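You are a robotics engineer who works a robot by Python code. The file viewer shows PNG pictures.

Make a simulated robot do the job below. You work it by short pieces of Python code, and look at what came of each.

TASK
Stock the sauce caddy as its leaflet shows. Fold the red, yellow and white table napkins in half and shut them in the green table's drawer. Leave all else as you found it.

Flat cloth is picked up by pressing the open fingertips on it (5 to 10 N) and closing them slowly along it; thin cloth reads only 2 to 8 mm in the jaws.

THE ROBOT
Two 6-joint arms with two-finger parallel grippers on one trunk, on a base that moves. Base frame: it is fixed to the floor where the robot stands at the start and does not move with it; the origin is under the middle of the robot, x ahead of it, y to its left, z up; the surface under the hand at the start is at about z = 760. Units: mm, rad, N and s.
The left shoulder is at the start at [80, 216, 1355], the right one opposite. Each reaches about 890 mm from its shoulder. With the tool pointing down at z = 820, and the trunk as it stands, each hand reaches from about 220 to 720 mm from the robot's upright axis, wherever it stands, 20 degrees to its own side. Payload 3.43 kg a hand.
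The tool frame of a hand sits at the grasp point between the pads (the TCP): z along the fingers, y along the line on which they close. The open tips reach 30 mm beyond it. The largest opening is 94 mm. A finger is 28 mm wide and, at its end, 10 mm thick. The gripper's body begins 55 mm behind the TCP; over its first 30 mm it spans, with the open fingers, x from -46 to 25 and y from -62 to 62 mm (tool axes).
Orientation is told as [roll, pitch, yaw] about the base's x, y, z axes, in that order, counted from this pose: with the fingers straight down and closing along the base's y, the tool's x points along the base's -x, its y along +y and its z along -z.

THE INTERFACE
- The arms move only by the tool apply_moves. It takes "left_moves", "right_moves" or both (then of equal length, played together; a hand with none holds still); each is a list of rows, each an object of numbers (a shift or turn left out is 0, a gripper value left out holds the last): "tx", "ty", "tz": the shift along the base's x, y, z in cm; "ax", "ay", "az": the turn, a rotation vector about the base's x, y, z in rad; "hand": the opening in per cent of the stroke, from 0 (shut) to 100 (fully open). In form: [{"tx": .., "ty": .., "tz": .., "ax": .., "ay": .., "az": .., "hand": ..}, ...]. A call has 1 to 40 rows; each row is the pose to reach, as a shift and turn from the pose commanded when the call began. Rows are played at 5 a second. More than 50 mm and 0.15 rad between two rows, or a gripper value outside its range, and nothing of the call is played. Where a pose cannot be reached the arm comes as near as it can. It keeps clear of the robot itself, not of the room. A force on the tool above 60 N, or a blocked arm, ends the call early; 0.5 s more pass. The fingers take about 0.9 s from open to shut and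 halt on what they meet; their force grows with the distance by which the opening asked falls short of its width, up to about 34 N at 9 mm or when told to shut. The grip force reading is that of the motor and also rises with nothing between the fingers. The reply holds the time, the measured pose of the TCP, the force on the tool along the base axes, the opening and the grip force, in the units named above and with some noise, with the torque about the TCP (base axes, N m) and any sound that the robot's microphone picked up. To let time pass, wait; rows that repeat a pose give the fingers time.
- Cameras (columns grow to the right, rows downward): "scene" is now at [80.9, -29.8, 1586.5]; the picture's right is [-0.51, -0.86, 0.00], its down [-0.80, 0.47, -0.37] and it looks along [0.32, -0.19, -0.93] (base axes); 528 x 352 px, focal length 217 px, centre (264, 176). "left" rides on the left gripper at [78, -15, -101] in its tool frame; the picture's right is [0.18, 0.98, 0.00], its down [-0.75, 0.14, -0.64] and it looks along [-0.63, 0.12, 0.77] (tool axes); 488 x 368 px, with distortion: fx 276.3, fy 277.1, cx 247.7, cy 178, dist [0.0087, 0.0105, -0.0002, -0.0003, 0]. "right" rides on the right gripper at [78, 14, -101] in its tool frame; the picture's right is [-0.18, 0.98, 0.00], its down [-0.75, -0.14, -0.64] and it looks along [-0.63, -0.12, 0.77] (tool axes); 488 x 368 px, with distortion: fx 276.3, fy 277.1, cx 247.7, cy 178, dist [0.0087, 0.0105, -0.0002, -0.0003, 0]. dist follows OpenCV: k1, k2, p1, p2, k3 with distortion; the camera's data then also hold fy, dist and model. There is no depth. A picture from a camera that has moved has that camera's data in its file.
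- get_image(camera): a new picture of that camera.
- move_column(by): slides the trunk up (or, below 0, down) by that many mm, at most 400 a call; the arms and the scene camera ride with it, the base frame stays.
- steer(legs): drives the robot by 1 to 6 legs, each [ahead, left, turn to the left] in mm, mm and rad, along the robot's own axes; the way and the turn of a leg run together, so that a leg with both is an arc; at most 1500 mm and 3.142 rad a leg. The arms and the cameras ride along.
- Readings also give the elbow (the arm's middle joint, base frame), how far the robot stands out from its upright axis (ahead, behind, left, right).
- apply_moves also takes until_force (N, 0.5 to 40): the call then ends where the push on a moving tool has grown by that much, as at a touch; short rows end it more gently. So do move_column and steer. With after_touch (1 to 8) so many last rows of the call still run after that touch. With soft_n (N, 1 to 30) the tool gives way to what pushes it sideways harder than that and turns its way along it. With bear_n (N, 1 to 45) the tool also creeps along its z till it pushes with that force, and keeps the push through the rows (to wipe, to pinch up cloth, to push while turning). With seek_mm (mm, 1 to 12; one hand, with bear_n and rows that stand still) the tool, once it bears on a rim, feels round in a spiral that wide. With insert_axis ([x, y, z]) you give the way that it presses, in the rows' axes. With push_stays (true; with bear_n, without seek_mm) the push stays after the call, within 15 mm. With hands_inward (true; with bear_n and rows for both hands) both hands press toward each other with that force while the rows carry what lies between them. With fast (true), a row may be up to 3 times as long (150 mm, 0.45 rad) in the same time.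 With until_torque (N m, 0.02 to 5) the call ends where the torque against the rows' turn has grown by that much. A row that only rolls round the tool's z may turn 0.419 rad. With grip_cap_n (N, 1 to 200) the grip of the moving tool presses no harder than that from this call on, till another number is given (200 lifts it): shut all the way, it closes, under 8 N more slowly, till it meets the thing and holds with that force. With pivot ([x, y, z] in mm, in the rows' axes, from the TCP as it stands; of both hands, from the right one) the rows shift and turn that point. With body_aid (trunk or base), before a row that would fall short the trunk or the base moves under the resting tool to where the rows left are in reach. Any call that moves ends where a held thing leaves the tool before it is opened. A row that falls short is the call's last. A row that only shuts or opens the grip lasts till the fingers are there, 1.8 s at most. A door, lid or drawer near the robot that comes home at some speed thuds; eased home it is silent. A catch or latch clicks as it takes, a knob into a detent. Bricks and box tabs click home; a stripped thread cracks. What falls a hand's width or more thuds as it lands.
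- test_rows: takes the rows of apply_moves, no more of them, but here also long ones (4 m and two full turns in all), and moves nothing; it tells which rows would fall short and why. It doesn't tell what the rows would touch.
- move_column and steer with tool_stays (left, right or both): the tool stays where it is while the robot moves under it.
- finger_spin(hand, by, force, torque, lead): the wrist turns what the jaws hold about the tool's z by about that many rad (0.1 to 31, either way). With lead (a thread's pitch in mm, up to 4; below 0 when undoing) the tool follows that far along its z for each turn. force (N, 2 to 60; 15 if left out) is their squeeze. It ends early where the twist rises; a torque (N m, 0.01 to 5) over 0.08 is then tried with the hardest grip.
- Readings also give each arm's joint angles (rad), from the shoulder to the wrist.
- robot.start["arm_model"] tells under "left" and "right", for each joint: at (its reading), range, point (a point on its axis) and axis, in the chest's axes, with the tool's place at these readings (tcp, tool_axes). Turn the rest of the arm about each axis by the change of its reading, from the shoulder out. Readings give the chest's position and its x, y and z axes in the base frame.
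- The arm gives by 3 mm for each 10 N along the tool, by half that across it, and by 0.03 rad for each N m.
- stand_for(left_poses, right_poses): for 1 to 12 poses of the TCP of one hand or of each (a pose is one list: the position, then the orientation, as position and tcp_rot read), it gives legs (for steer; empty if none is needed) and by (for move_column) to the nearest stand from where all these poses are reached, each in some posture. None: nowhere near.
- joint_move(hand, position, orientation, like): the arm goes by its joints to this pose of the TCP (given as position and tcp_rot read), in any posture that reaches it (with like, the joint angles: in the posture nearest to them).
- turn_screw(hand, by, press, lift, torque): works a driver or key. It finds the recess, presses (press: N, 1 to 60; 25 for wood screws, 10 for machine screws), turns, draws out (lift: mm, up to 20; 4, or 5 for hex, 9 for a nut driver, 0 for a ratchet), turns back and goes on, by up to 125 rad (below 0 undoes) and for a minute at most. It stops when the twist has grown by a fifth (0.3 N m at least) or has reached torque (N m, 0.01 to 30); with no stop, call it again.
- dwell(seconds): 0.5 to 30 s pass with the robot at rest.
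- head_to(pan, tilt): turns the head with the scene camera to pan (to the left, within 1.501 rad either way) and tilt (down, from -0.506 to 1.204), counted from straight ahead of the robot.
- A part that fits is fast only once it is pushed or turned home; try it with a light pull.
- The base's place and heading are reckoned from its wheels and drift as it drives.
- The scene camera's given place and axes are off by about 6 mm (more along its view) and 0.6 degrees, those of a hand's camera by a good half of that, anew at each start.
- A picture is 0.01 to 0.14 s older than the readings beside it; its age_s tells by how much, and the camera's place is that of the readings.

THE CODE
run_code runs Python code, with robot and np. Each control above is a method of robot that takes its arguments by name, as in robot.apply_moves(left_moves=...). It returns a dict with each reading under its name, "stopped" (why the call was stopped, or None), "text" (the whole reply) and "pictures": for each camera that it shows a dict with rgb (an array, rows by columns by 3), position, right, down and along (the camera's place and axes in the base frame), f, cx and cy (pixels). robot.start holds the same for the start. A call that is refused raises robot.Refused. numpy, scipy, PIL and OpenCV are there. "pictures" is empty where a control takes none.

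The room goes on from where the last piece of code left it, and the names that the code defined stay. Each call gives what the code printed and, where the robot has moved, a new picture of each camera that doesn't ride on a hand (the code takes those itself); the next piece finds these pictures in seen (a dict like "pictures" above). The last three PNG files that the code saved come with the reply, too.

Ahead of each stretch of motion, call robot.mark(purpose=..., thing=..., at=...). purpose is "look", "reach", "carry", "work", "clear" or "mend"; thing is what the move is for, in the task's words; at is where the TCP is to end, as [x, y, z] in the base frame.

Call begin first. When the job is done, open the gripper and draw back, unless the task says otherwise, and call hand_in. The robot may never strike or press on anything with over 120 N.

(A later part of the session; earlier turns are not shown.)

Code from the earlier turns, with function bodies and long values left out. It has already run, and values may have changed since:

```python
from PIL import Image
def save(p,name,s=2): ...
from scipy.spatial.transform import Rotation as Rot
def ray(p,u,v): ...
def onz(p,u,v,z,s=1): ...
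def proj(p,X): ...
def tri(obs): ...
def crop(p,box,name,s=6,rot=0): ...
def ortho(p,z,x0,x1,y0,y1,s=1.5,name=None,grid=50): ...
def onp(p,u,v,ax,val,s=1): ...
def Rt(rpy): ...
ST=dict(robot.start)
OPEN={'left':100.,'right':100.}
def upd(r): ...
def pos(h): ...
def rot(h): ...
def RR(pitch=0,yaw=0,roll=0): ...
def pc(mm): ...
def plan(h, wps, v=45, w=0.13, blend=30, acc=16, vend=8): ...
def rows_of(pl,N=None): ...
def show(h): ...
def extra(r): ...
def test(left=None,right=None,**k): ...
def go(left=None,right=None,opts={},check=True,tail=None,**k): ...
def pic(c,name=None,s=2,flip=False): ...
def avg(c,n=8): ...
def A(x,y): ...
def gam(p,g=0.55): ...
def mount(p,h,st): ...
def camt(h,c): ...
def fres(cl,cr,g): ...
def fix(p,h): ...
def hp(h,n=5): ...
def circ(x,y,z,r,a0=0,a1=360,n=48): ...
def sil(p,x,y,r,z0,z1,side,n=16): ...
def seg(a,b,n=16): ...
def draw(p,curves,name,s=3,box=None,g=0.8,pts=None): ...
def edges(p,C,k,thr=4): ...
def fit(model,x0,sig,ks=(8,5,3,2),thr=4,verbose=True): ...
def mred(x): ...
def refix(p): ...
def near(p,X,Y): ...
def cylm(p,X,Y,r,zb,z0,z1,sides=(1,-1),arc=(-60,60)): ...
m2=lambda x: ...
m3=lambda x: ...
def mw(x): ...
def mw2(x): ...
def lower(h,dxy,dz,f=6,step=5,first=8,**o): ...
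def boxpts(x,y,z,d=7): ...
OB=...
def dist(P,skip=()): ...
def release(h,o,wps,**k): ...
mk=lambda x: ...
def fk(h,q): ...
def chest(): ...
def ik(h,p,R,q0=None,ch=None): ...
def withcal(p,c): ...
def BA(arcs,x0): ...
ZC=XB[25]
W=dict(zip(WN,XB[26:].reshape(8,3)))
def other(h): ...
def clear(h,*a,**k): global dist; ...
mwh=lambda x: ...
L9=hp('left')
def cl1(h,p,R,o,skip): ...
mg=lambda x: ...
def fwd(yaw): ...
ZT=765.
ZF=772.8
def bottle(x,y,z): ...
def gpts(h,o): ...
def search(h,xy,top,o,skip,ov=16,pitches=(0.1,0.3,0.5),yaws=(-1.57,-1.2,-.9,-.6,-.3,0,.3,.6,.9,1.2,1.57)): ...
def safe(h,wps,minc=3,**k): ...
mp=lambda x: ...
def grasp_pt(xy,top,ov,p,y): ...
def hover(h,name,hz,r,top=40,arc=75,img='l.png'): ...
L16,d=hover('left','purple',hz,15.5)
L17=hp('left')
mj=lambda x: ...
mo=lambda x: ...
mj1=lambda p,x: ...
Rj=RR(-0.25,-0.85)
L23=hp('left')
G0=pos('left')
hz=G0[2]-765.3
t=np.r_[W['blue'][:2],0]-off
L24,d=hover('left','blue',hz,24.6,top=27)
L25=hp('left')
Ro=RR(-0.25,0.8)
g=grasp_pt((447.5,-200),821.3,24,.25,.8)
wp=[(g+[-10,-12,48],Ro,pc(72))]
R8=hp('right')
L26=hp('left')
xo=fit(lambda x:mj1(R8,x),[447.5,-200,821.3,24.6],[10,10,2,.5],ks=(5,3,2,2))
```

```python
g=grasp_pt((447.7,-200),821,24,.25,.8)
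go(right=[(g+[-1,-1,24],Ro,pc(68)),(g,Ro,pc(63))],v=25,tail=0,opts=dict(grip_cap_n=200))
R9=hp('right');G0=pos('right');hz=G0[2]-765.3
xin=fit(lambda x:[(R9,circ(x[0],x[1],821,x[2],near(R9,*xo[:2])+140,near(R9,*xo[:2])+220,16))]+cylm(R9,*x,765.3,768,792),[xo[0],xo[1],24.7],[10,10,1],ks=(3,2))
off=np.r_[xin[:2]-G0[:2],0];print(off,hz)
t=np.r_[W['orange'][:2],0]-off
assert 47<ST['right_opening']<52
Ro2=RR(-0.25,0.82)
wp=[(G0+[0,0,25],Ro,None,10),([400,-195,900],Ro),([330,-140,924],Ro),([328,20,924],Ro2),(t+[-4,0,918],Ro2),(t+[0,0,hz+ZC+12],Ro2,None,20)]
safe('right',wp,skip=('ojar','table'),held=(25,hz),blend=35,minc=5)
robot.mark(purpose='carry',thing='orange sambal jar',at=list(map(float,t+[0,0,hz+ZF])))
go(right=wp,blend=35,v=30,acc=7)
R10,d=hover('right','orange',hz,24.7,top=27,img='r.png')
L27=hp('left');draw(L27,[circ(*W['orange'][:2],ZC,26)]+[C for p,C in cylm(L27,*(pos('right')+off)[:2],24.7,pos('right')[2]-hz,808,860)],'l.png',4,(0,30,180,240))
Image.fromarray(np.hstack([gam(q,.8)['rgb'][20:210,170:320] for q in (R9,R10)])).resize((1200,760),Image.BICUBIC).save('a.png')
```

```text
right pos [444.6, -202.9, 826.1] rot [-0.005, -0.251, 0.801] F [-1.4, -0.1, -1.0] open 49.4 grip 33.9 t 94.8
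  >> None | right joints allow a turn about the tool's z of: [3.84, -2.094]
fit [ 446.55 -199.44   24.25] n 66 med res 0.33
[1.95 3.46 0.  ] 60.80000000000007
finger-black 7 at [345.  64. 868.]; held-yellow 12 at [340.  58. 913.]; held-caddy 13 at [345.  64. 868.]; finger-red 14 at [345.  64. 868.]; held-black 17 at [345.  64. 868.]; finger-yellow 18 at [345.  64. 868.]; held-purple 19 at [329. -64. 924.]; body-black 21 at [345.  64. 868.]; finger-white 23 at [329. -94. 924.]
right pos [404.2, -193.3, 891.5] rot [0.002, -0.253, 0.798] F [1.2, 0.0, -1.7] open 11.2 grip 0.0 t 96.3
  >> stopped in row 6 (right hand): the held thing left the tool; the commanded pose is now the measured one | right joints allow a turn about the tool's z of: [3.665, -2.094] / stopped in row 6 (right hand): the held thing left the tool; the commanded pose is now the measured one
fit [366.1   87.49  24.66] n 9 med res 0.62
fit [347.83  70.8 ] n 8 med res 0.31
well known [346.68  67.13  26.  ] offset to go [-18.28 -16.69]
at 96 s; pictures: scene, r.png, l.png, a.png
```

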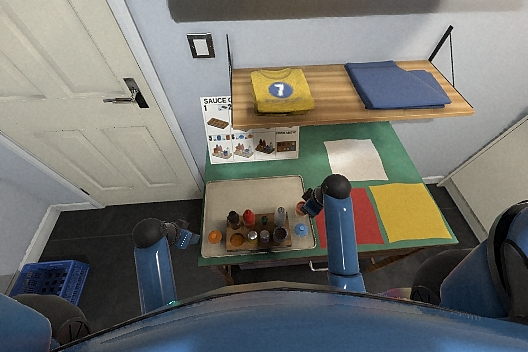

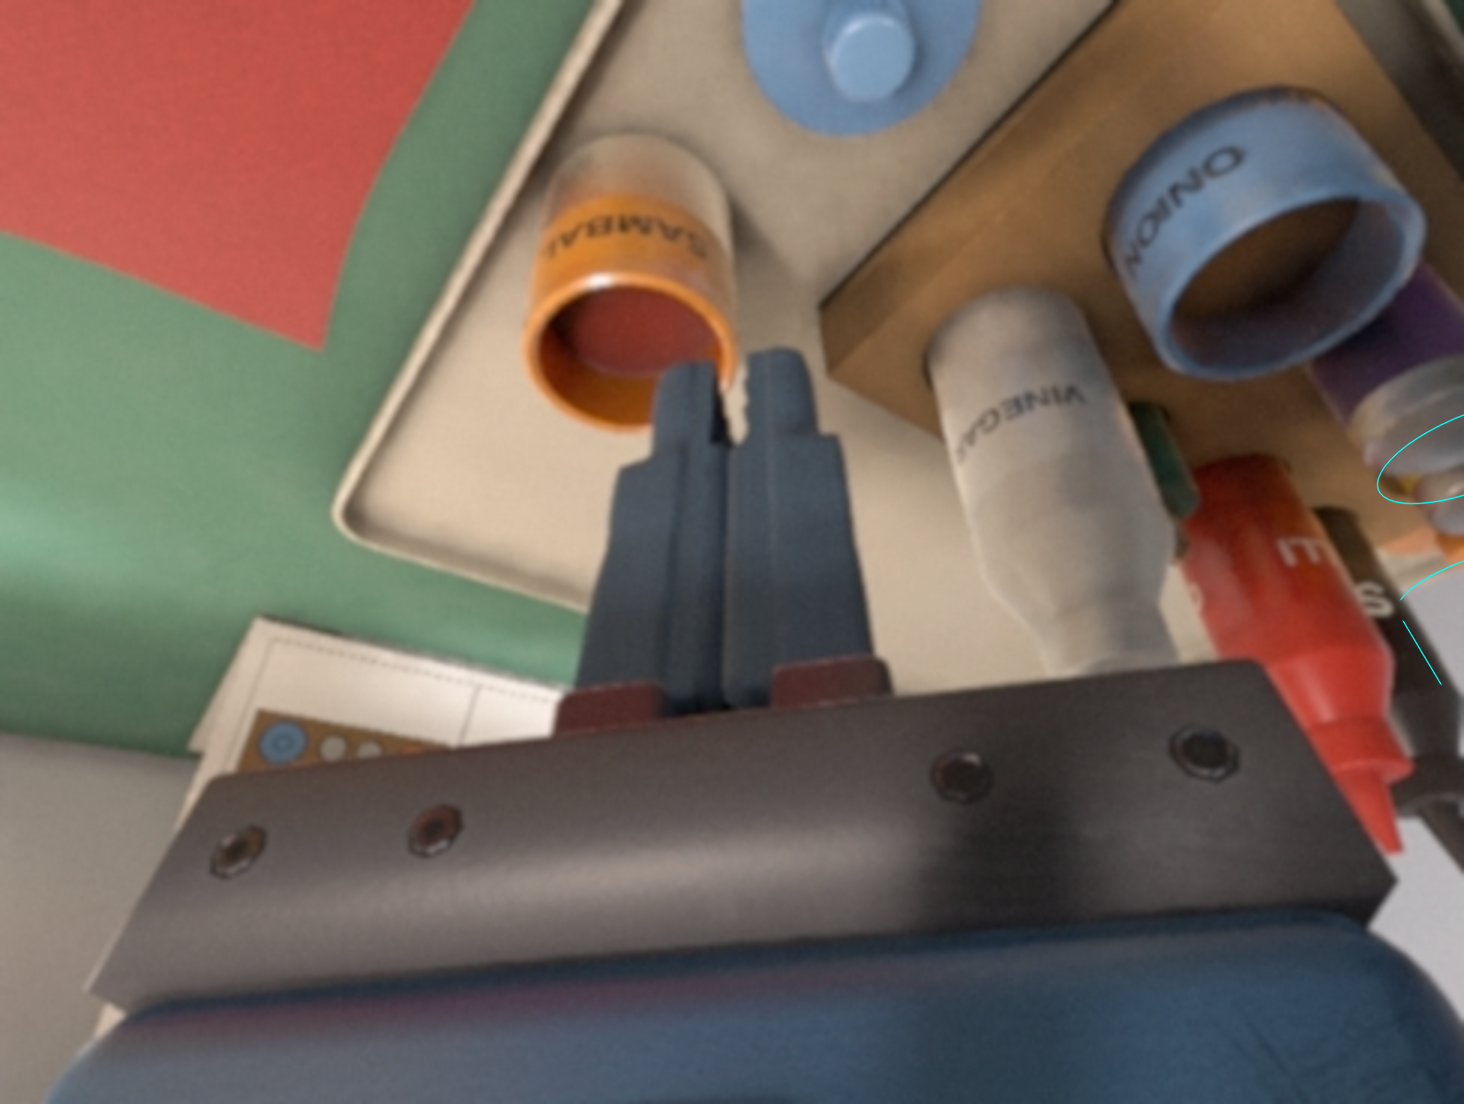

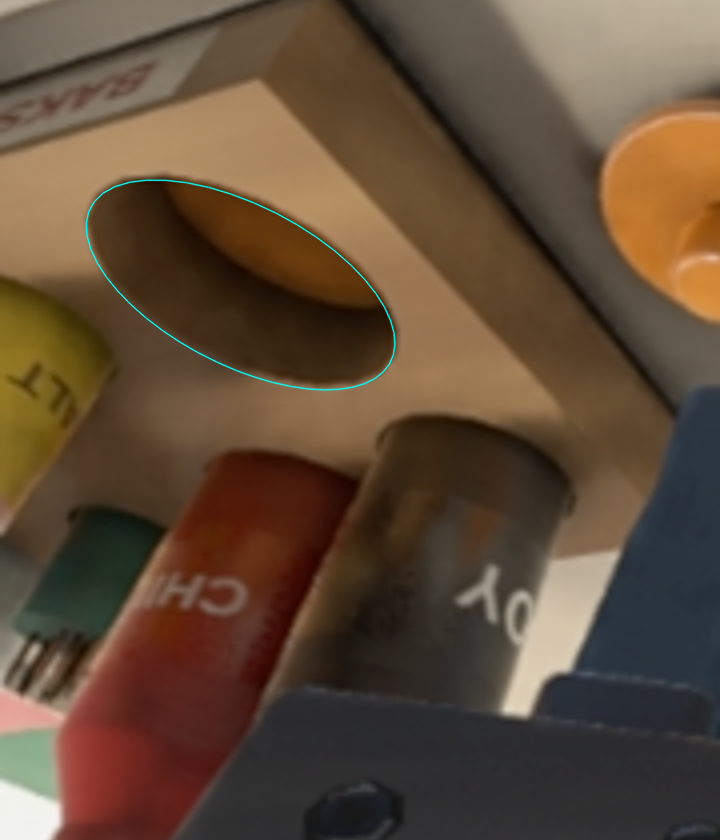

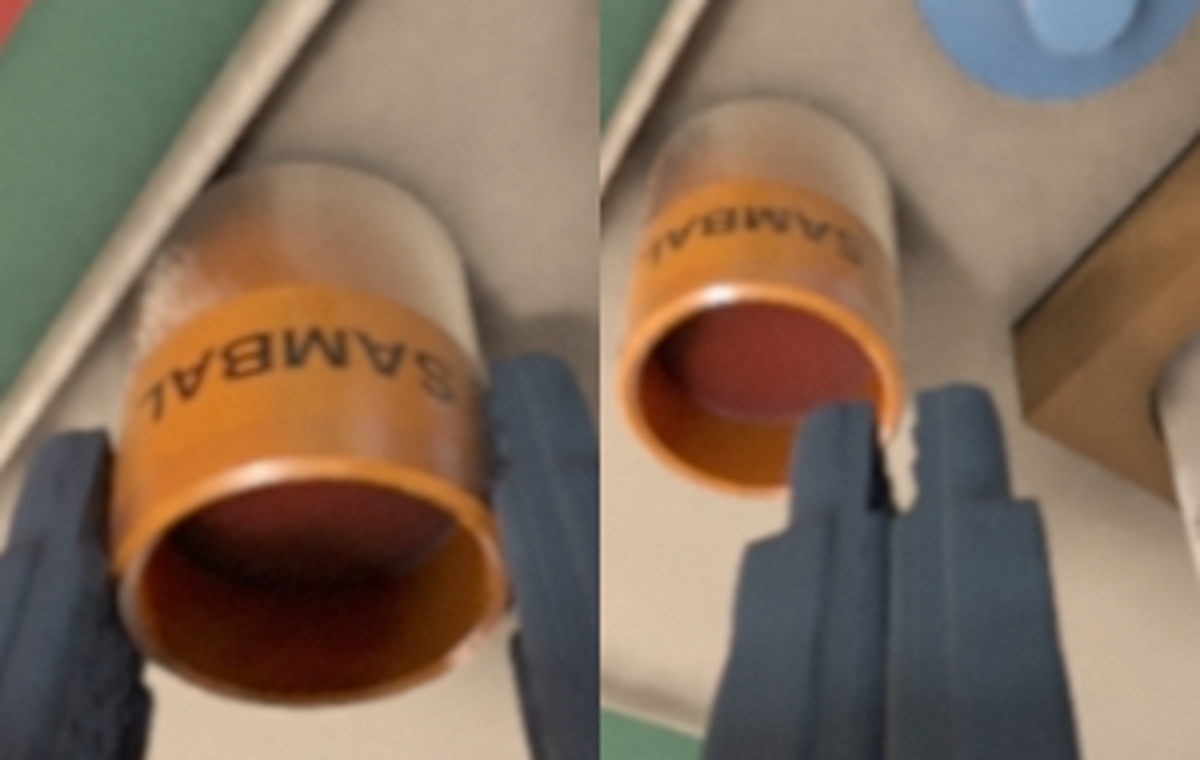

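```python
R11=hp('right')
print(onz(R11,632,352,821,3))
c=onz(R11,632,352,821,3)
mj2=lambda p,x:[(p,circ(x[0],x[1],x[2],x[3],near(p,x[0],x[1])+80,near(p,x[0],x[1])+170,16))]+cylm(p,x[0],x[1],x[3],765.3,775,810)
xo=fit(lambda x:mj2(R11,x),[c[0],c[1],821,24.7],[10,10,2,.3],ks=(5,3,2,2))
draw(R11,[C for p,C in mj2(R11,xo)]+[circ(xo[0],xo[1],821,24.7)],'r.png',4,(130,0,340,200))
mlid=lambda x:[(p,circ(x[0],x[1],x[2],x[3],a0,a1,24)) for p,a0,a1 in ((L9,-100,60),(L16,-120,50),(L17,-60,60),(R11,-30,110),(R8,-20,100))]
xl=fit(mlid,[370,-183,774,26],[10,10,6,2],ks=(10,6,4,3,2))
draw(L16,[circ(*xl),circ(xl[0],xl[1],790,8)],'a.png',6,(0,0,130,110));draw(L9,[circ(*xl),circ(xl[0],xl[1],790,8)],'b.png',6,(60,0,190,110))
OB['ojar']=[(xo[0],xo[1],24.8,ZT,822)]
for ov in(24,27):
    print(ov);search('right',W['orange'],829.3,55,('ojar',),ov=ov,pitches=(.25,.28),yaws=(.78,.82,.86))
```

```text
[ 439.15 -195.37  821.  ]
fit [ 442.56 -193.18  816.79   24.86] n 67 med res 0.26
fit [ 368.01 -180.46  773.13   25.69] n 114 med res 0.11
24
  0.25 0.78:6(finger-yellow) 0.82:7(finger-black) 0.86:6(finger-black)
  0.28 0.78:5(finger-yellow) 0.82:7(finger-yellow) 0.86:6(finger-black)
27
  0.25 0.78:5(finger-caddy) 0.82:5(finger-caddy) 0.86:4(body-black)
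  0.28 0.78:5(finger-yellow) 0.82:5(finger-caddy) 0.86:5(finger-black)
at 96 s; pictures: r.png, a.png, b.png
```

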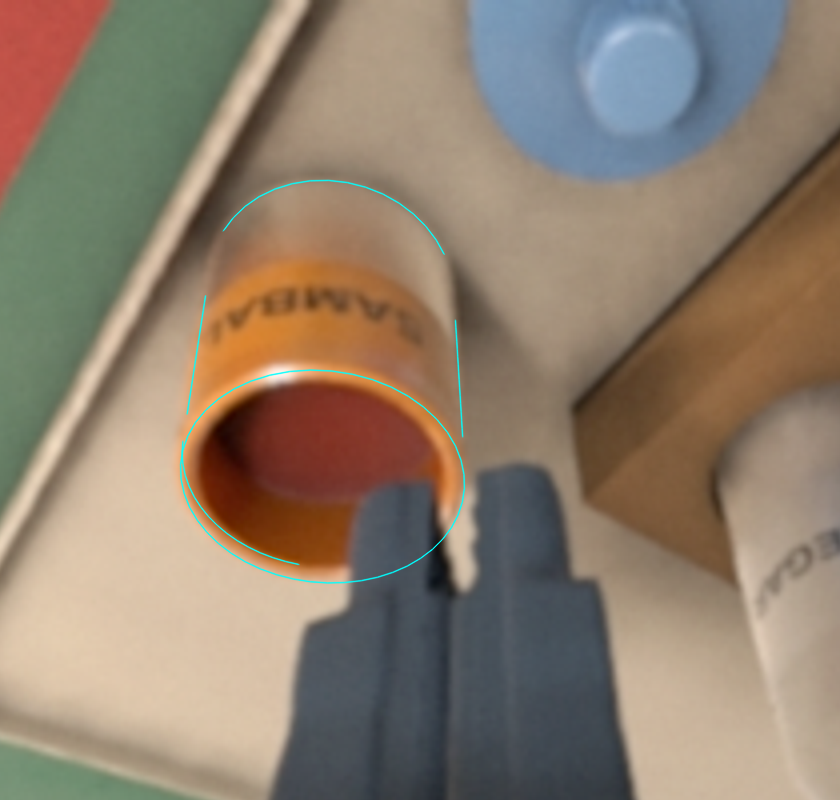

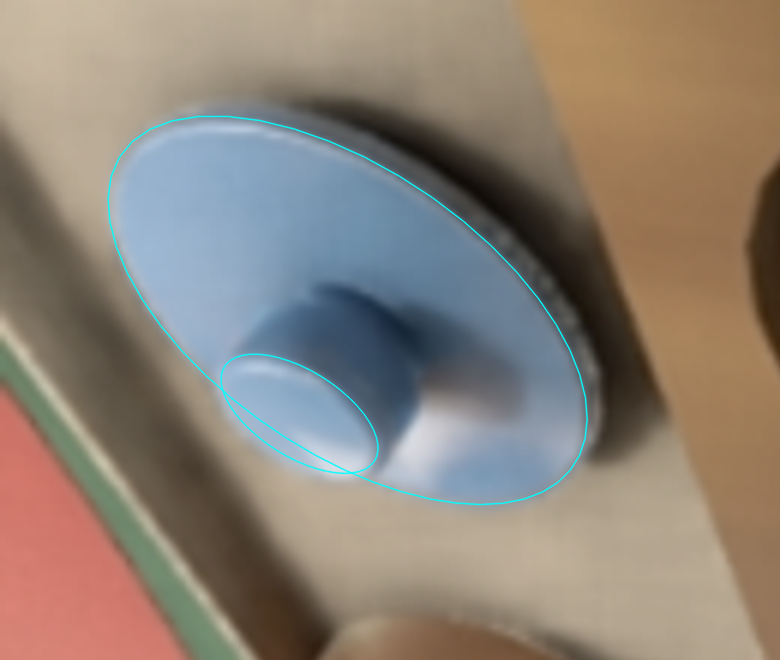

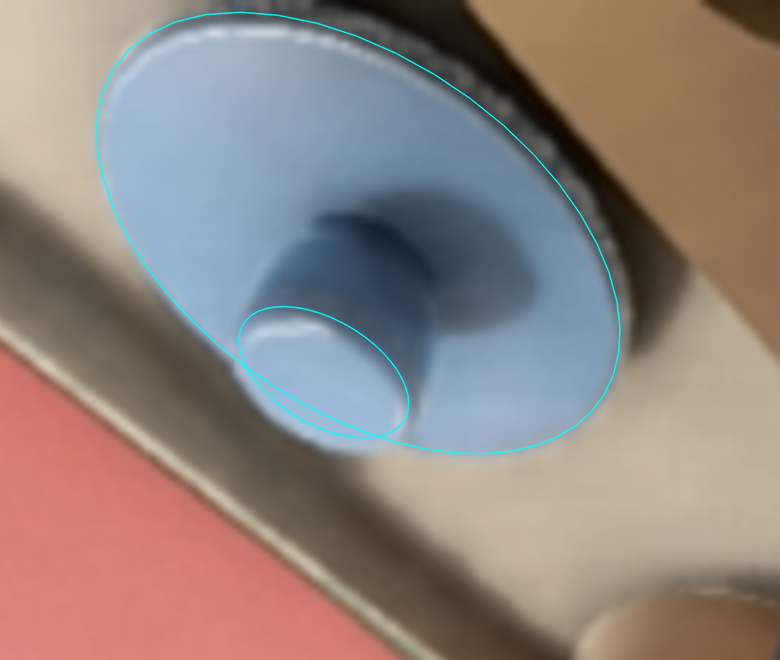

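```python
OB['ojar']=[(441,-194.3,24.8,ZT,822)];OB['blid']=[(368,-180.5,26,ZT,775),(368,-180.5,8.5,775,792)]
Ro=RR(-0.26,0.82);g=grasp_pt((441,-194.3),821,27,.26,.82)
OPEN['right']=pc(5)
wp=[(g+[-8,-5,62],Ro,pc(66),12),(g+[-1,-1,25],Ro,pc(70),18),(g,Ro,pc(64))]
safe('right',wp,blend=15)
robot.mark(purpose='mend',thing='orange sambal jar',at=list(map(float,g)))
go(right=wp,v=22,blend=15,tail=0,opts=dict(grip_cap_n=200))
R9=hp('right');G0=pos('right');hz=G0[2]-765.3
robot.mark(purpose='carry',thing='orange sambal jar',at=[344,64,831])
r=go(right=[(G0+[0,0,28],Ro)],v=7,acc=4)
a=hp('right')
Image.fromarray(np.hstack([gam(q,.8)['rgb'][20:210,170:320] for q in (R9,a)])).resize((1200,760),Image.BICUBIC).save('a.png')
```

```text
finger-ojar 7 at [ 438. -197.  823.]; finger-blid 19 at [ 438. -197.  823.]; finger-caddy 20 at [ 438. -197.  823.]
right pos [438.2, -198.0, 823.1] rot [-0.002, -0.26, 0.822] F [0.8, -0.6, 0.2] open 49.0 grip 33.8 t 99.2
  >> None | right joints allow a turn about the tool's z of: [3.84, -2.094]
right pos [438.1, -197.6, 850.9] rot [0.0, -0.258, 0.822] F [0.0, 0.3, -3.3] open 49.0 grip 34.2 t 100.6
  >> None | right joints allow a turn about the tool's z of: [3.84, -2.094]
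at 101 s; pictures: scene, a.png
```

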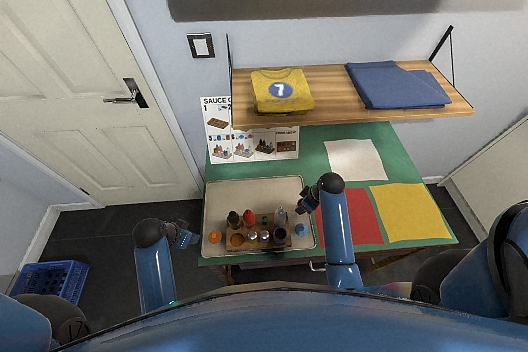

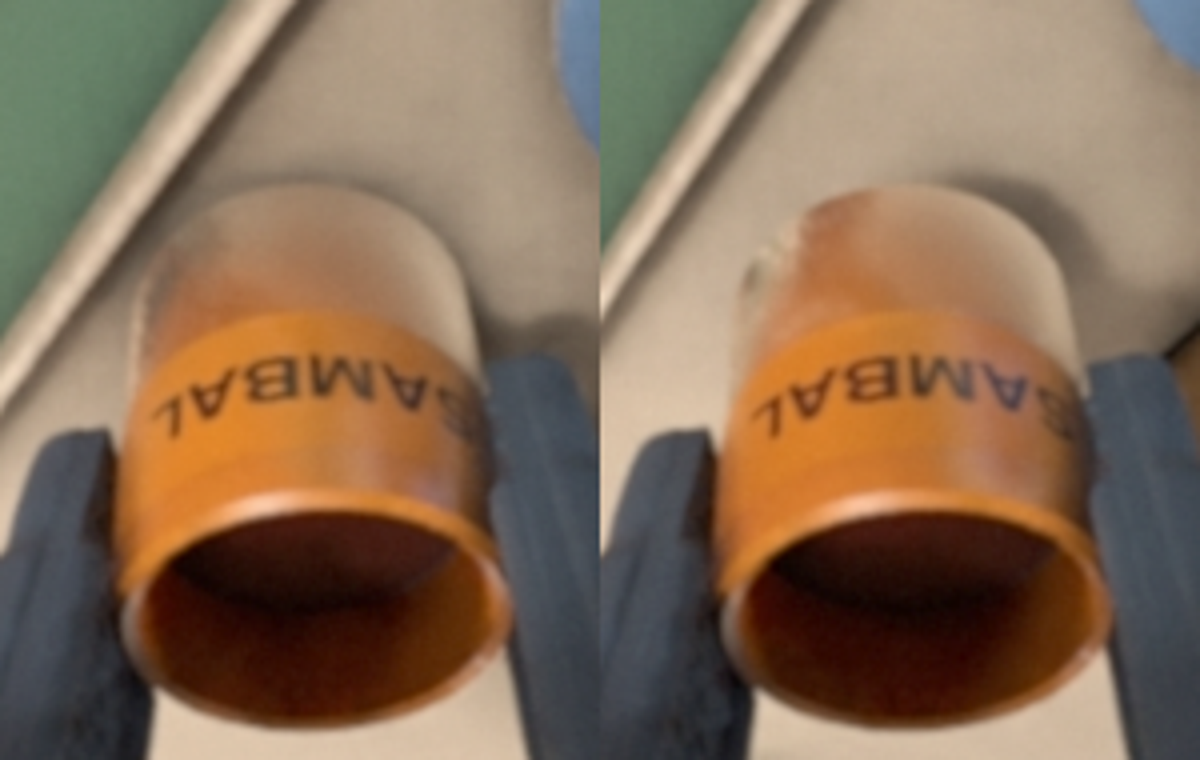

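```python
xin=fit(lambda x:[(R9,circ(x[0],x[1],821,x[2],near(R9,441,-194)+140,near(R9,441,-194)+220,16))]+cylm(R9,*x,765.3,768,790),[441,-194.3,24.7],[10,10,.5],ks=(3,2))
off=np.r_[xin[:2]-G0[:2],0];print(off,hz)
t=np.r_[W['orange'][:2],0]-off
wp=[([425,-196,890],Ro),([333,-150,918],Ro),([328,20,919],Ro),(t+[-4,0,913],Ro),(t+[0,0,hz+ZC+12],Ro,None,18)]
safe('right',wp,skip=('ojar','table'),held=(25,hz),blend=35,minc=5)
r=go(right=wp,blend=35,v=26,acc=5)
if not r['stopped']:
    R10,d=hover('right','orange',hz,24.7,top=27,img='r.png')
    L27=hp('left');zb=pos('right')[2]-hz
    xl2=fit(lambda x:cylm(L27,*x,zb,zb+3,zb+25),[346.7,67.1,24.7],[10,10,.3],ks=(4,3,2))
    draw(L27,[circ(*W['orange'][:2],ZC,26)]+[C for p,C in cylm(L27,*xl2,zb,zb,zb+56)],'l.png',4,(0,30,180,240))
```

```text
fit [ 441.17 -192.96   24.33] n 67 med res 0.3
[2.97 5.04 0.  ] 57.80000000000007
finger-black 8 at [344.  62. 865.]; held-yellow 10 at [339.  57. 907.]; held-caddy 13 at [344.  62. 865.]; finger-red 14 at [344.  62. 865.]; finger-yellow 15 at [344.  62. 865.]; held-purple 17 at [331. -74. 918.]; held-black 18 at [344.  62. 865.]; finger-white 20 at [331. -93. 918.]; body-black 21 at [344.  62. 865.]; body-red 24 at [344.  62. 865.]
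right pos [344.0, 62.1, 865.0] rot [0.002, -0.265, 0.812] F [-0.8, 0.9, -0.2] open 49.0 grip 34.1 t 104.8
  >> None | right joints allow a turn about the tool's z of: [2.967, -2.967]
fit [348.14  67.56  25.3 ] n 51 med res 0.22
fit [346.06  67.44] n 25 med res 0.17
well known [346.68  67.13  26.  ] offset to go [-2.08 -0.11]
fit [347.35  66.3   25.04] n 45 med res 0.46
at 105 s; pictures: scene, r.png, l.png
```

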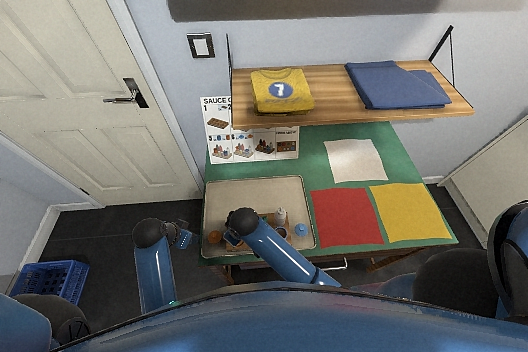

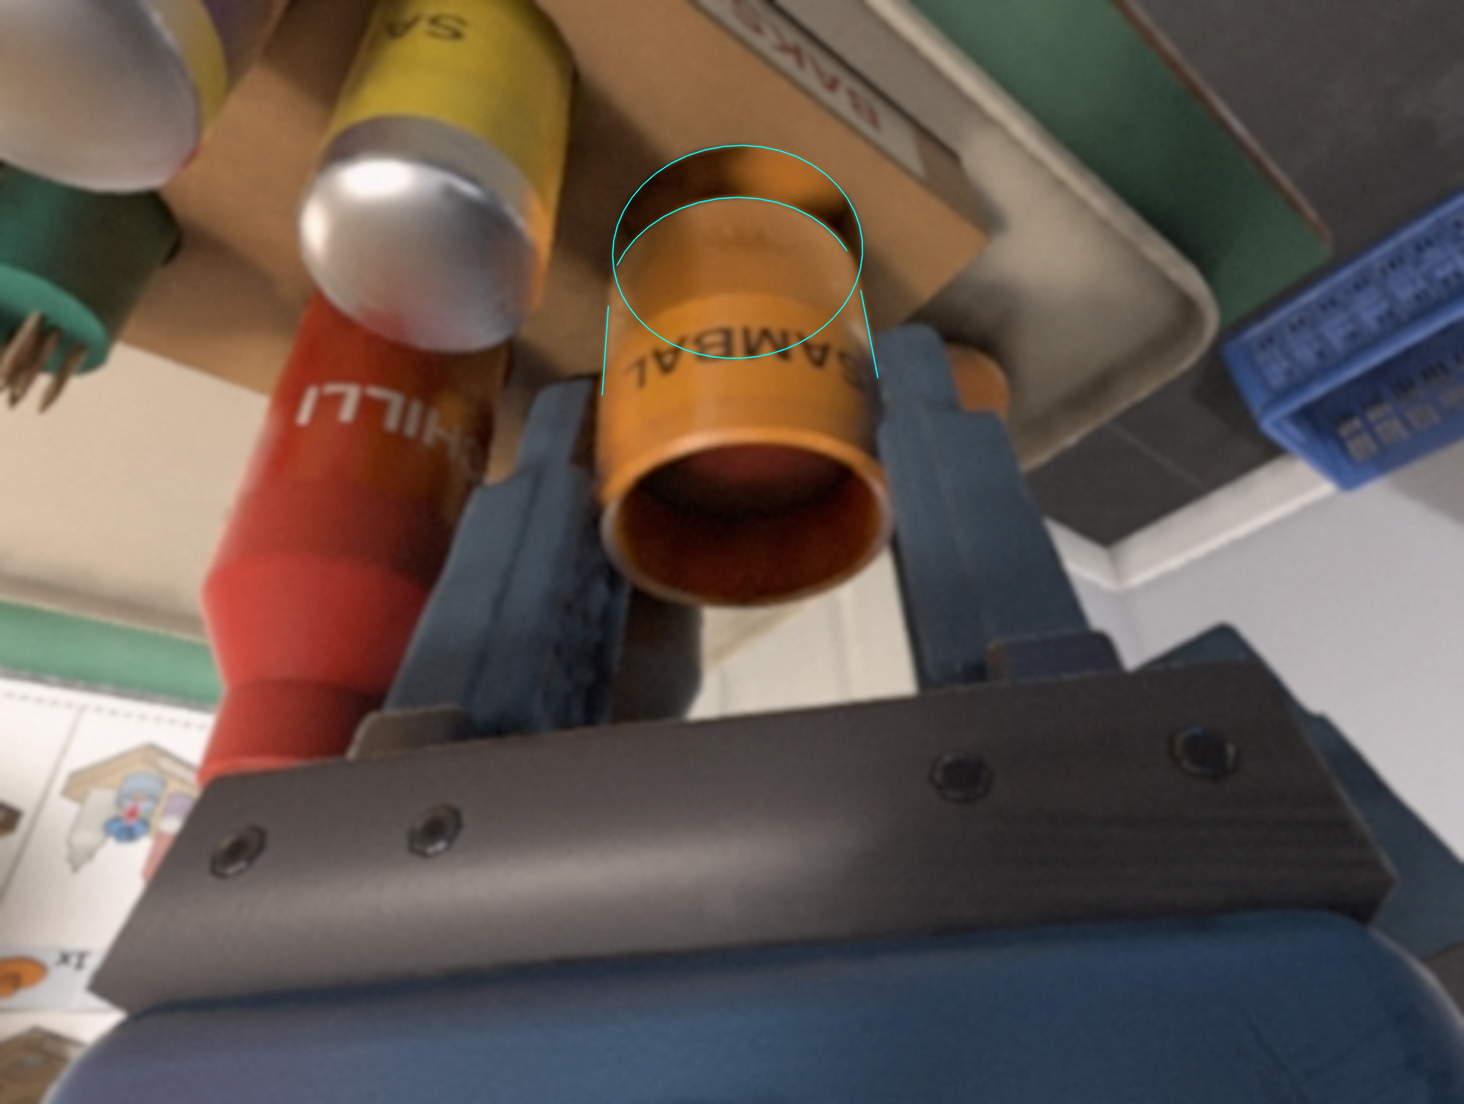

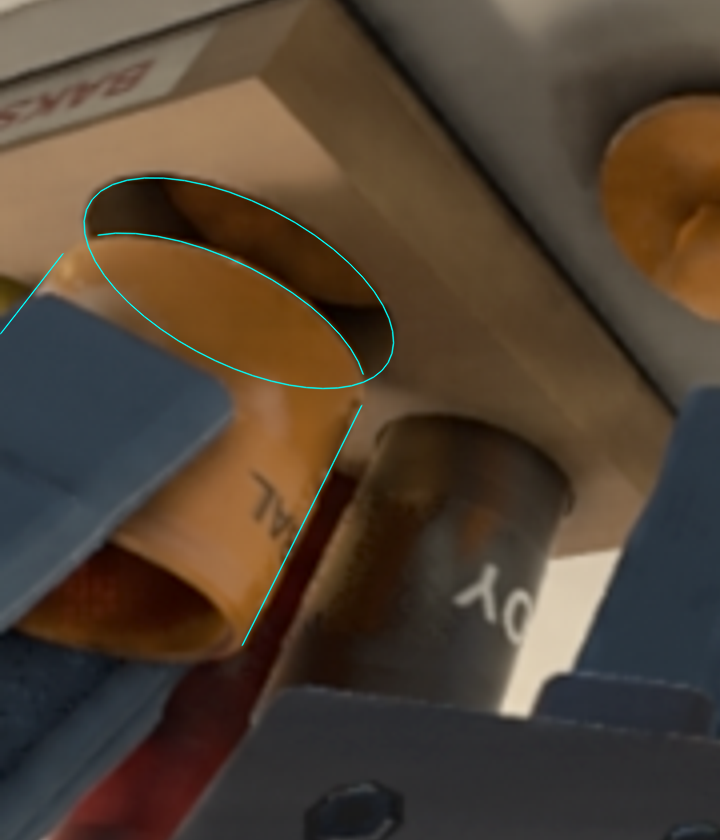

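```python
lower('right',(-1.3,0.6),-37,first=4,f=5,step=4)
print('rise vs pick',pos('right')[2]-G0[2])
R12=hp('right');save(gam(R12,.8),'r.png',2)
OB['ojar']=[(346.4,67.3,24.7,ZF,829.3)]
def lidsearch(h,xy,top,o,skip,ov=14,**k): search(h,xy,top,o,skip,ov=ov,**k)
print('blue lid place');search('right',W['blue'],829.3+3+18,30,('bjar','blid'),ov=15,pitches=(.12,.25),yaws=(-.3,0,.3,.6,.9))
print('blue lid pick');search('right',(368,-180.5),792,34,('blid',),ov=15,pitches=(.12,.25),yaws=(-.3,0,.3,.6,.9))
print('orange lid place');search('left',W['orange'],829.3+3+18,30,('ojar','olid'),ov=15,pitches=(.12,.25),yaws=(-.9,-.6,-.3,0,.3))
print('orange lid pick');search('left',(373,154),792,34,('olid',),ov=15,pitches=(.12,.25),yaws=(-.9,-.6,-.3,0,.3))
```

```text
right pos [342.7, 62.7, 831.2] rot [0.002, -0.265, 0.812] F [0.7, -1.0, -0.6] open 49.0 grip 34.0 t 107.5
  >> stopped in row 10 (right hand): the force on the tool changed by as much as was asked; the commanded pose now lies on the row's line, as far along as the tool got | right joints allow a turn about the tool's z of: [2.967, -2.967] / stopped in row 10 (right hand): the force on the tool changed by as much as was asked; the commanded pose now lies on the row's line, as far along as the tool got
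rise vs pick 8.100000000000023
blue lid place
  0.12 -0.3:15(finger-purple) 0:18(finger-purple) 0.3:16(finger-purple) 0.6:11(body-white) 0.9:8(finger-white)
  0.25 -0.3:15(finger-purple) 0:18(finger-purple) 0.3:16(finger-purple) 0.6:12(finger-white) 0.9:10(finger-white)
blue lid pick
  0.12 -0.3:15(finger-table) 0:13(body-white) 0.3:8(body-white) 0.6:15(finger-table) 0.9:15(finger-table)
  0.25 -0.3:14(finger-caddy) 0:14(finger-table) 0.3:14(finger-table) 0.6:14(finger-table) 0.9:14(finger-table)
orange lid place
  0.12 -0.9:8(body-black) -0.6:12(body-black) -0.3:17(finger-yellow) 0:18(finger-yellow) 0.3:15(finger-yellow)
  0.25 -0.9:10(finger-black) -0.6:13(finger-black) -0.3:17(finger-yellow) 0:18(finger-yellow) 0.3:15(finger-yellow)
orange lid pick
  0.12 -0.9:15(finger-table) -0.6:15(finger-table) -0.3:8(body-black) 0:13(body-black) 0.3:15(finger-table)
  0.25 -0.9:14(finger-table) -0.6:14(finger-table) -0.3:14(finger-table) 0:14(finger-table) 0.3:14(finger-table)
at 107 s; pictures: scene, r.png
```

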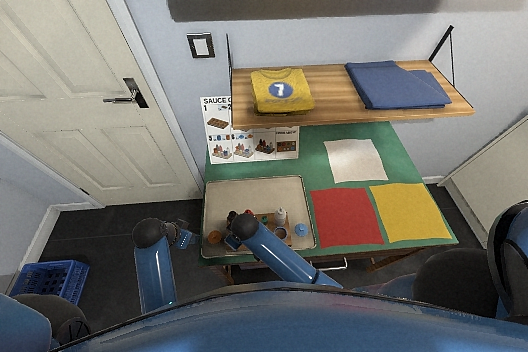

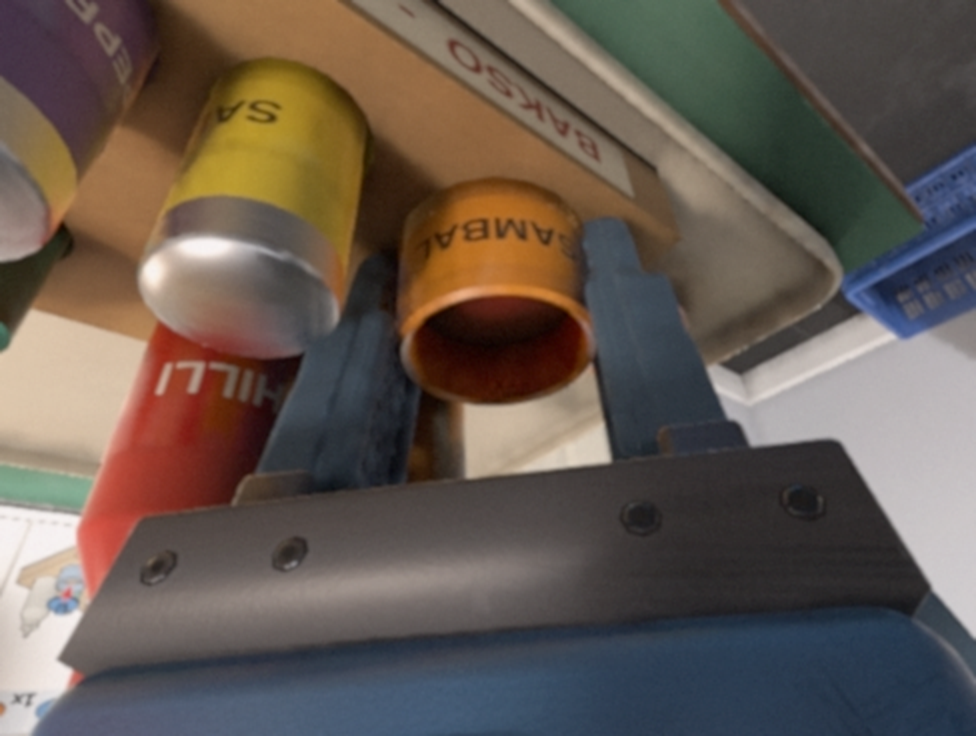

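```python
Rl=RR(-0.22,0.3);g=grasp_pt((368,-180.5),791,14,.22,.3)
wp=[([340.5,61,888],Ro,pc(55)),([318,25,905],RR(-0.27,0.7),pc(50)),([325,-165,900],RR(-0.24,0.35),pc(40)),(g+[-6,-2,36],Rl,pc(38))]
safe('right',wp+[(g,Rl,pc(32))],start=(pos('right'),Ro,pc(55)),blend=[20,30,40,10],minc=2)
robot.mark(purpose='reach',thing='blue jar lid',at=list(map(float,g)))
release('right',55,wp,blend=[20,30,40],v=40)
R13=hp('right')
mlid1=lambda p,x:[(p,circ(x[0],x[1],x[2],x[3],near(p,x[0],x[1])+60,near(p,x[0],x[1])+130,14)),(p,circ(x[0],x[1],x[2],x[3],near(p,x[0],x[1])-130,near(p,x[0],x[1])-60,14))]
xl=fit(lambda x:mlid1(R13,x),[368,-180.5,773.5,25.7],[10,10,.3,1],ks=(5,3,2))
draw(R13,[circ(*xl),circ(xl[0],xl[1],791,8.3),circ(xl[0],xl[1],774,8.3),circ(344.3,-92.4,829.3,24.7)],'r.png',3)
```

```text
finger-blid -1 at [ 363. -182.  806.]; finger-ojar 2 at [343.  63. 831.]; finger-caddy 5 at [343.  63. 831.]; finger-yellow 5 at [343.  63. 831.]; body-black 7 at [343.  63. 831.]; finger-black 8 at [343.  63. 831.]; finger-red 13 at [343.  63. 831.]; finger-table 14 at [ 363. -182.  806.]; body-red 15 at [343.  63. 831.]; body-white 15 at [ 363. -182.  806.]
Traceback (most recent call last):
  File "code60", line 4, in <module>
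    safe('right',wp+[(g,Rl,pc(32))],start=(pos('right'),Ro,pc(55)),blend=[20,30,40,10],minc=2)
    ~~~~^^^^^^^^^^^^^^^^^^^^^^^^^^^^^^^^^^^^^^^^^^^^^^^^^^^^^^^^^^^^^^^^^^^^^^^^^^^^^^^^^^^^^^
  File "code41", line 8, in safe
    if v and min(v)<minc: raise RuntimeError('too close')
                          ^^^^^^^^^^^^^^^^^^^^^^^^^^^^^^^
RuntimeError: too close
at 107 s; pictures: none, as the robot has not moved
```

```python
Rl=RR(-0.16,0.45);g=grasp_pt((368,-180.5),791,12.5,.16,.45)
wp=[([340.5,61,888],Ro,pc(55)),([318,25,905],RR(-0.27,0.7),pc(50)),([325,-170,900],RR(-0.22,0.5),pc(40)),(g+[-6,-3,36],Rl,pc(38))]
safe('right',wp+[(g,Rl,pc(32))],start=(pos('right'),Ro,pc(55)),blend=[20,30,40,10],minc=1)
robot.mark(purpose='reach',thing='blue jar lid',at=list(map(float,g)))
release('right',55,wp,blend=[20,30,40],v=40)
R13=hp('right')
mlid1=lambda p,x:[(p,circ(x[0],x[1],x[2],x[3],near(p,x[0],x[1])+55,near(p,x[0],x[1])+115,14)),(p,circ(x[0],x[1],x[2],x[3],near(p,x[0],x[1])-115,near(p,x[0],x[1])-55,14))]
xl=fit(lambda x:mlid1(R13,x),[368,-180.5,773.5,25.7],[10,10,.3,1],ks=(5,3,2))
draw(R13,[circ(*xl),circ(xl[0],xl[1],791,8.3),circ(xl[0],xl[1],774,8.3),circ(344.3,-92.4,829.3,24.7)],'r.png',3)
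```

```text
finger-blid 1 at [ 365. -182.  808.]; finger-ojar 2 at [343.  63. 831.]; finger-caddy 5 at [343.  63. 831.]; finger-yellow 5 at [343.  63. 831.]; body-black 7 at [343.  63. 831.]; finger-black 8 at [343.  63. 831.]; finger-red 13 at [343.  63. 831.]; body-red 15 at [343.  63. 831.]; body-white 15 at [ 365. -182.  808.]; finger-table 16 at [ 365. -182.  808.]
right pos [358.9, -185.0, 843.7] rot [0.0, -0.154, 0.454] F [-1.5, 0.4, 2.2] open 39.8 grip 0.2 t 110.8
  >> None | right joints allow a turn about the tool's z of: [3.316, -2.618]
fit [ 365.98 -180.89  773.5    25.71] n 32 med res 0.24
at 111 s; pictures: scene, r.png
```

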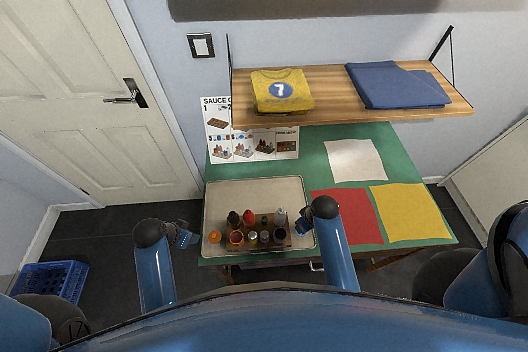

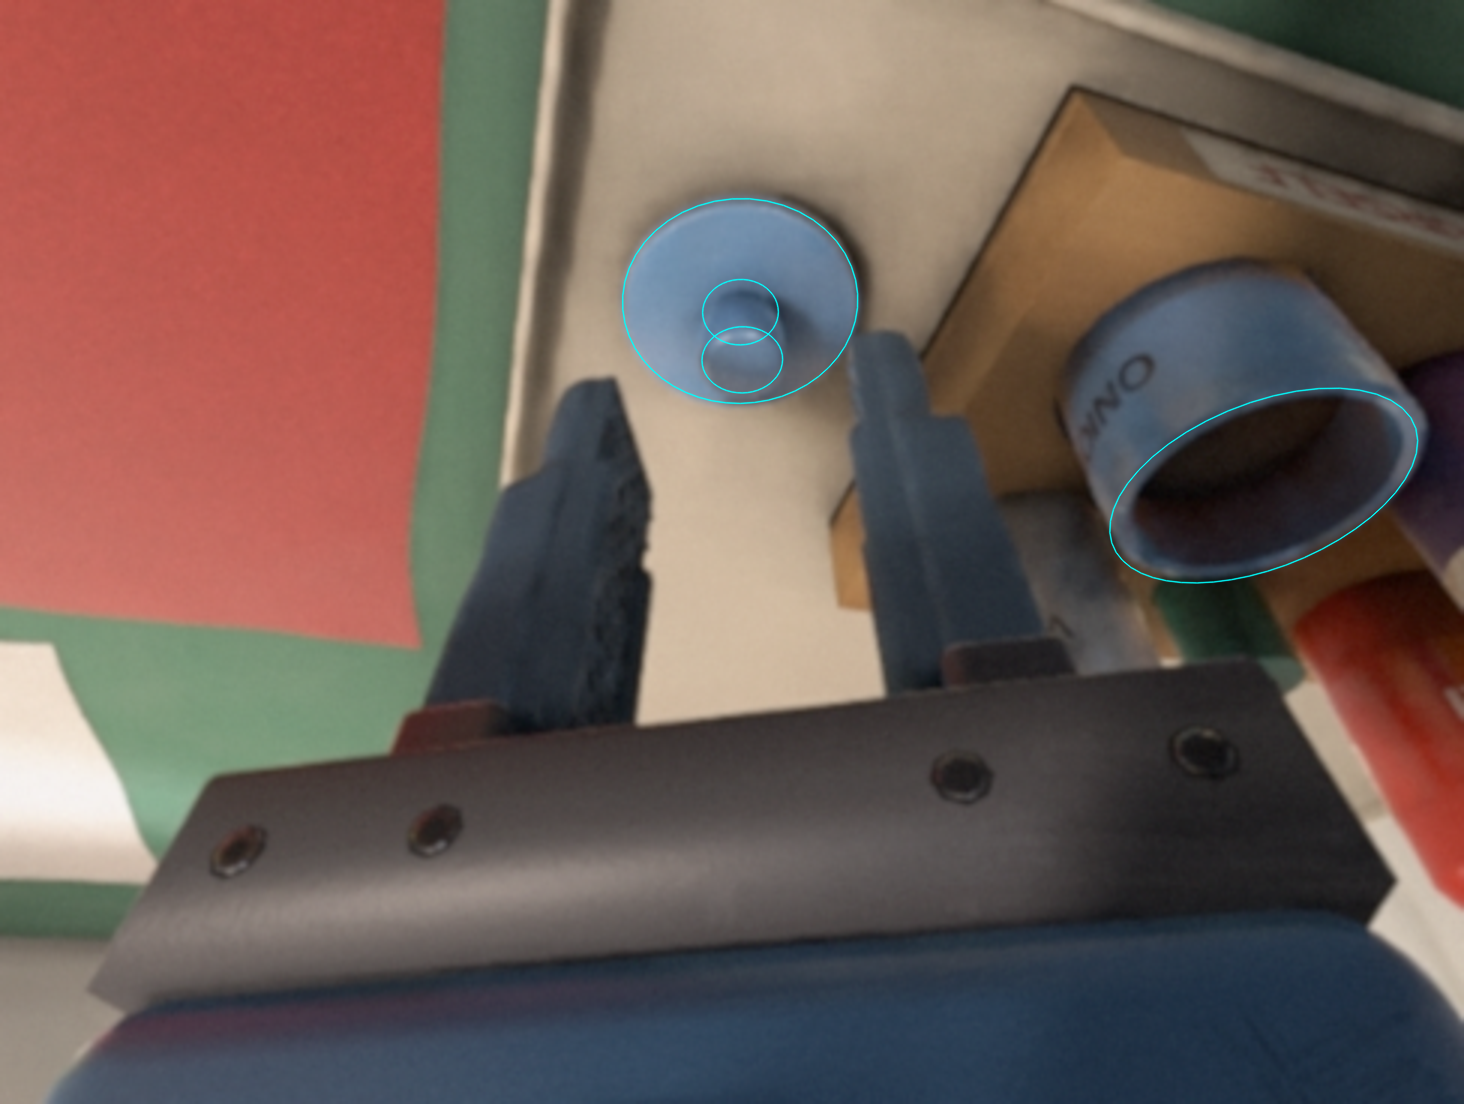

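```python
g=grasp_pt((367.2,-180.6),791,13,.16,.45)
go(right=[(g+[0,0,14],Rl,pc(34)),(g,Rl,pc(30))],v=22,tail=0,opts=dict(grip_cap_n=200))
R14=hp('right');G0=pos('right');hz=G0[2]-765.3
mlid2=lambda p,x:[(p,circ(x[0],x[1],x[2],x[3],near(p,x[0],x[1])-75,near(p,x[0],x[1])+75,24))]
xin=fit(lambda x:mlid2(R14,x),[367.2,-180.6,772.5,25.7],[10,10,.1,.2],ks=(3,2))
off=np.r_[xin[:2]-G0[:2],0];print(off,hz)
Rl2=RR(-0.16,0.2)
off2=Rot.from_euler('z',-0.25).apply(off);t=np.r_[344.3,-92.4,0]-off2
wp=[(G0+[0,0,30],Rl,None,10),([348,-172,884],Rl),(t+[-2,-4,888],Rl2),(t+[0,0,hz+829.3+7],Rl2,None,15)]
safe('right',wp,skip=('blid','table'),held=(8,hz),blend=25,minc=5)
assert 14<ST['right_opening']<20
robot.mark(purpose='carry',thing='blue jar lid',at=list(map(float,t+[0,0,hz+825])))
r=go(right=wp,blend=25,v=24,acc=6)
R15=hp('right');dz=pos('right')[2]-G0[2]
xb=fit(lambda x:mlid2(R15,x),[344.3,-92.4,772.5+dz,25.7],[10,10,.1,.2],ks=(3,2))
draw(R14,[circ(*xin)],'a.png',4,(150,20,350,210))
draw(R15,[circ(*xb),circ(344.3,-92.4,829.3,24.7),circ(344.3,-92.4,ZC,25.9)],'r.png',5,(150,0,350,210))
```

```text
right pos [363.7, -182.1, 807.7] rot [0.0, -0.162, 0.447] F [-1.0, 0.8, 0.7] open 16.4 grip 33.6 t 112.4
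  >> None | right joints allow a turn about the tool's z of: [3.316, -2.618]
fit [ 367.51 -179.73  772.5    25.71] n 22 med res 0.09
[3.81 2.37 0.  ] 42.40000000000009
held-bjar 7 at [340. -94. 879.]; body-white 16 at [ 364. -182.  808.]; finger-bjar 18 at [340. -94. 879.]; finger-white 22 at [340. -94. 879.]; finger-caddy 24 at [ 364. -182.  820.]
right pos [340.2, -93.6, 878.5] rot [0.002, -0.162, 0.201] F [-1.2, -0.7, 0.2] open 16.4 grip 33.9 t 115.0
  >> None | right joints allow a turn about the tool's z of: [2.618, -3.142]
fit [345.09 -91.77 843.31  26.78] n 23 med res 0.51
at 115 s; pictures: scene, a.png, r.png
```

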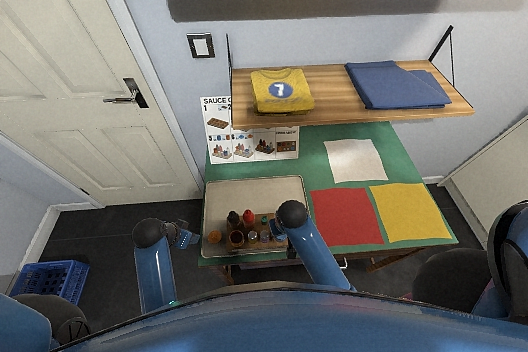

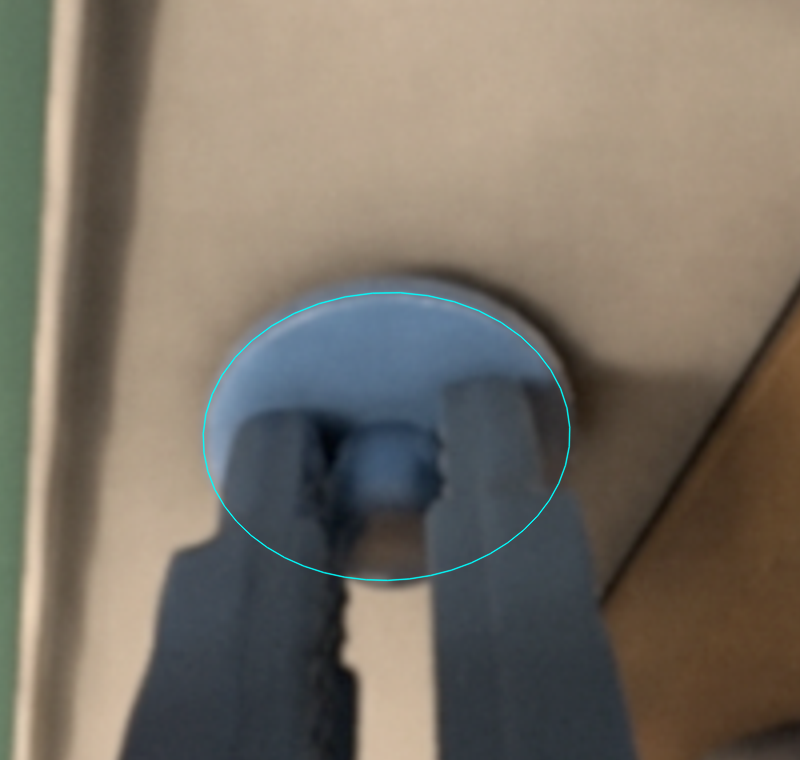

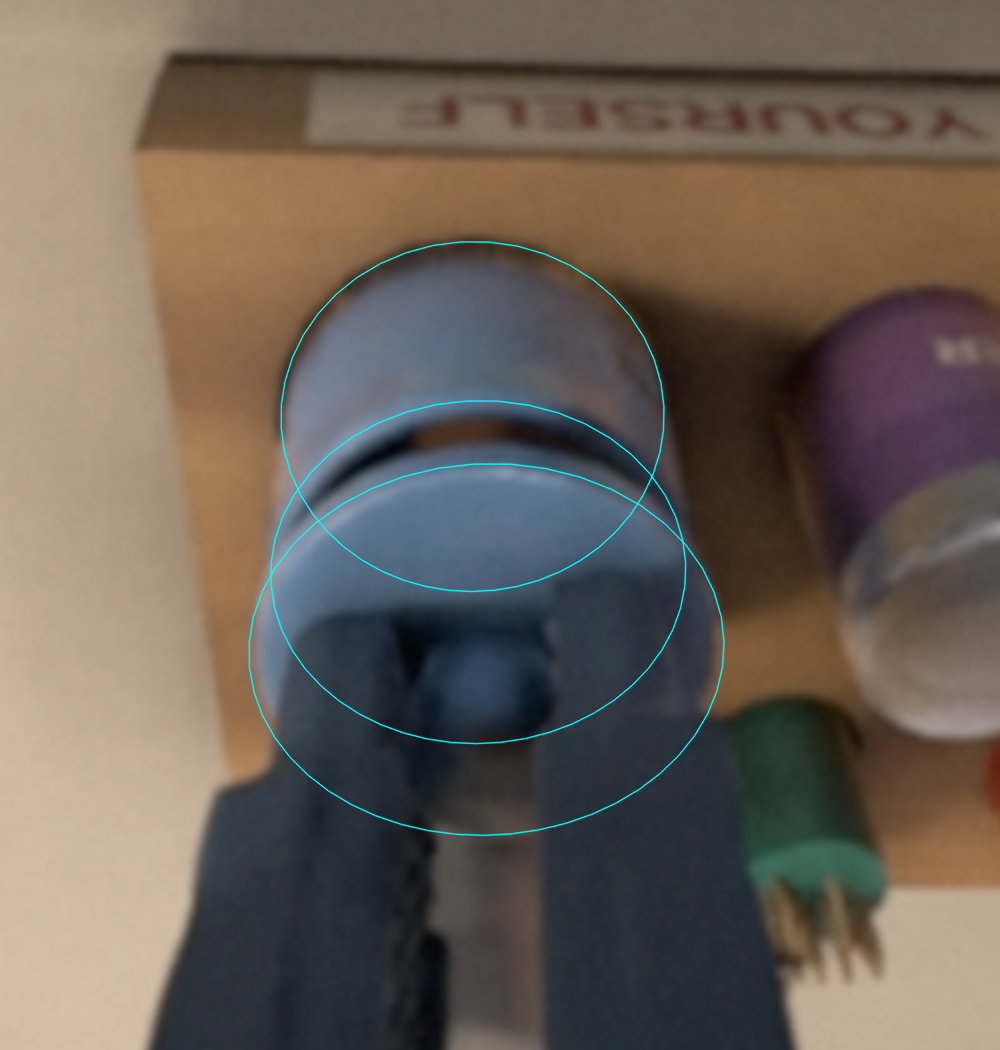

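```python
lower('right',(0.4,-0.4),-17,first=3,f=5,step=3)
print('lid underside z',pos('right')[2]-hz)
R16=hp('right');crop(gam(R16,.8),(150,20,350,220),'r.png',5)
```

```text
right pos [339.7, -94.2, 866.7] rot [0.002, -0.162, 0.201] F [-0.2, -0.5, 1.5] open 16.4 grip 34.0 t 116.8
  >> stopped in row 6 (right hand): the force on the tool changed by as much as was asked; the commanded pose now lies on the row's line, as far along as the tool got | right joints allow a turn about the tool's z of: [2.618, -3.142] / stopped in row 6 (right hand): the force on the tool changed by as much as was asked; the commanded pose now lies on the row's line, as far along as the tool got
lid underside z 824.3
at 117 s; pictures: scene, r.png
```

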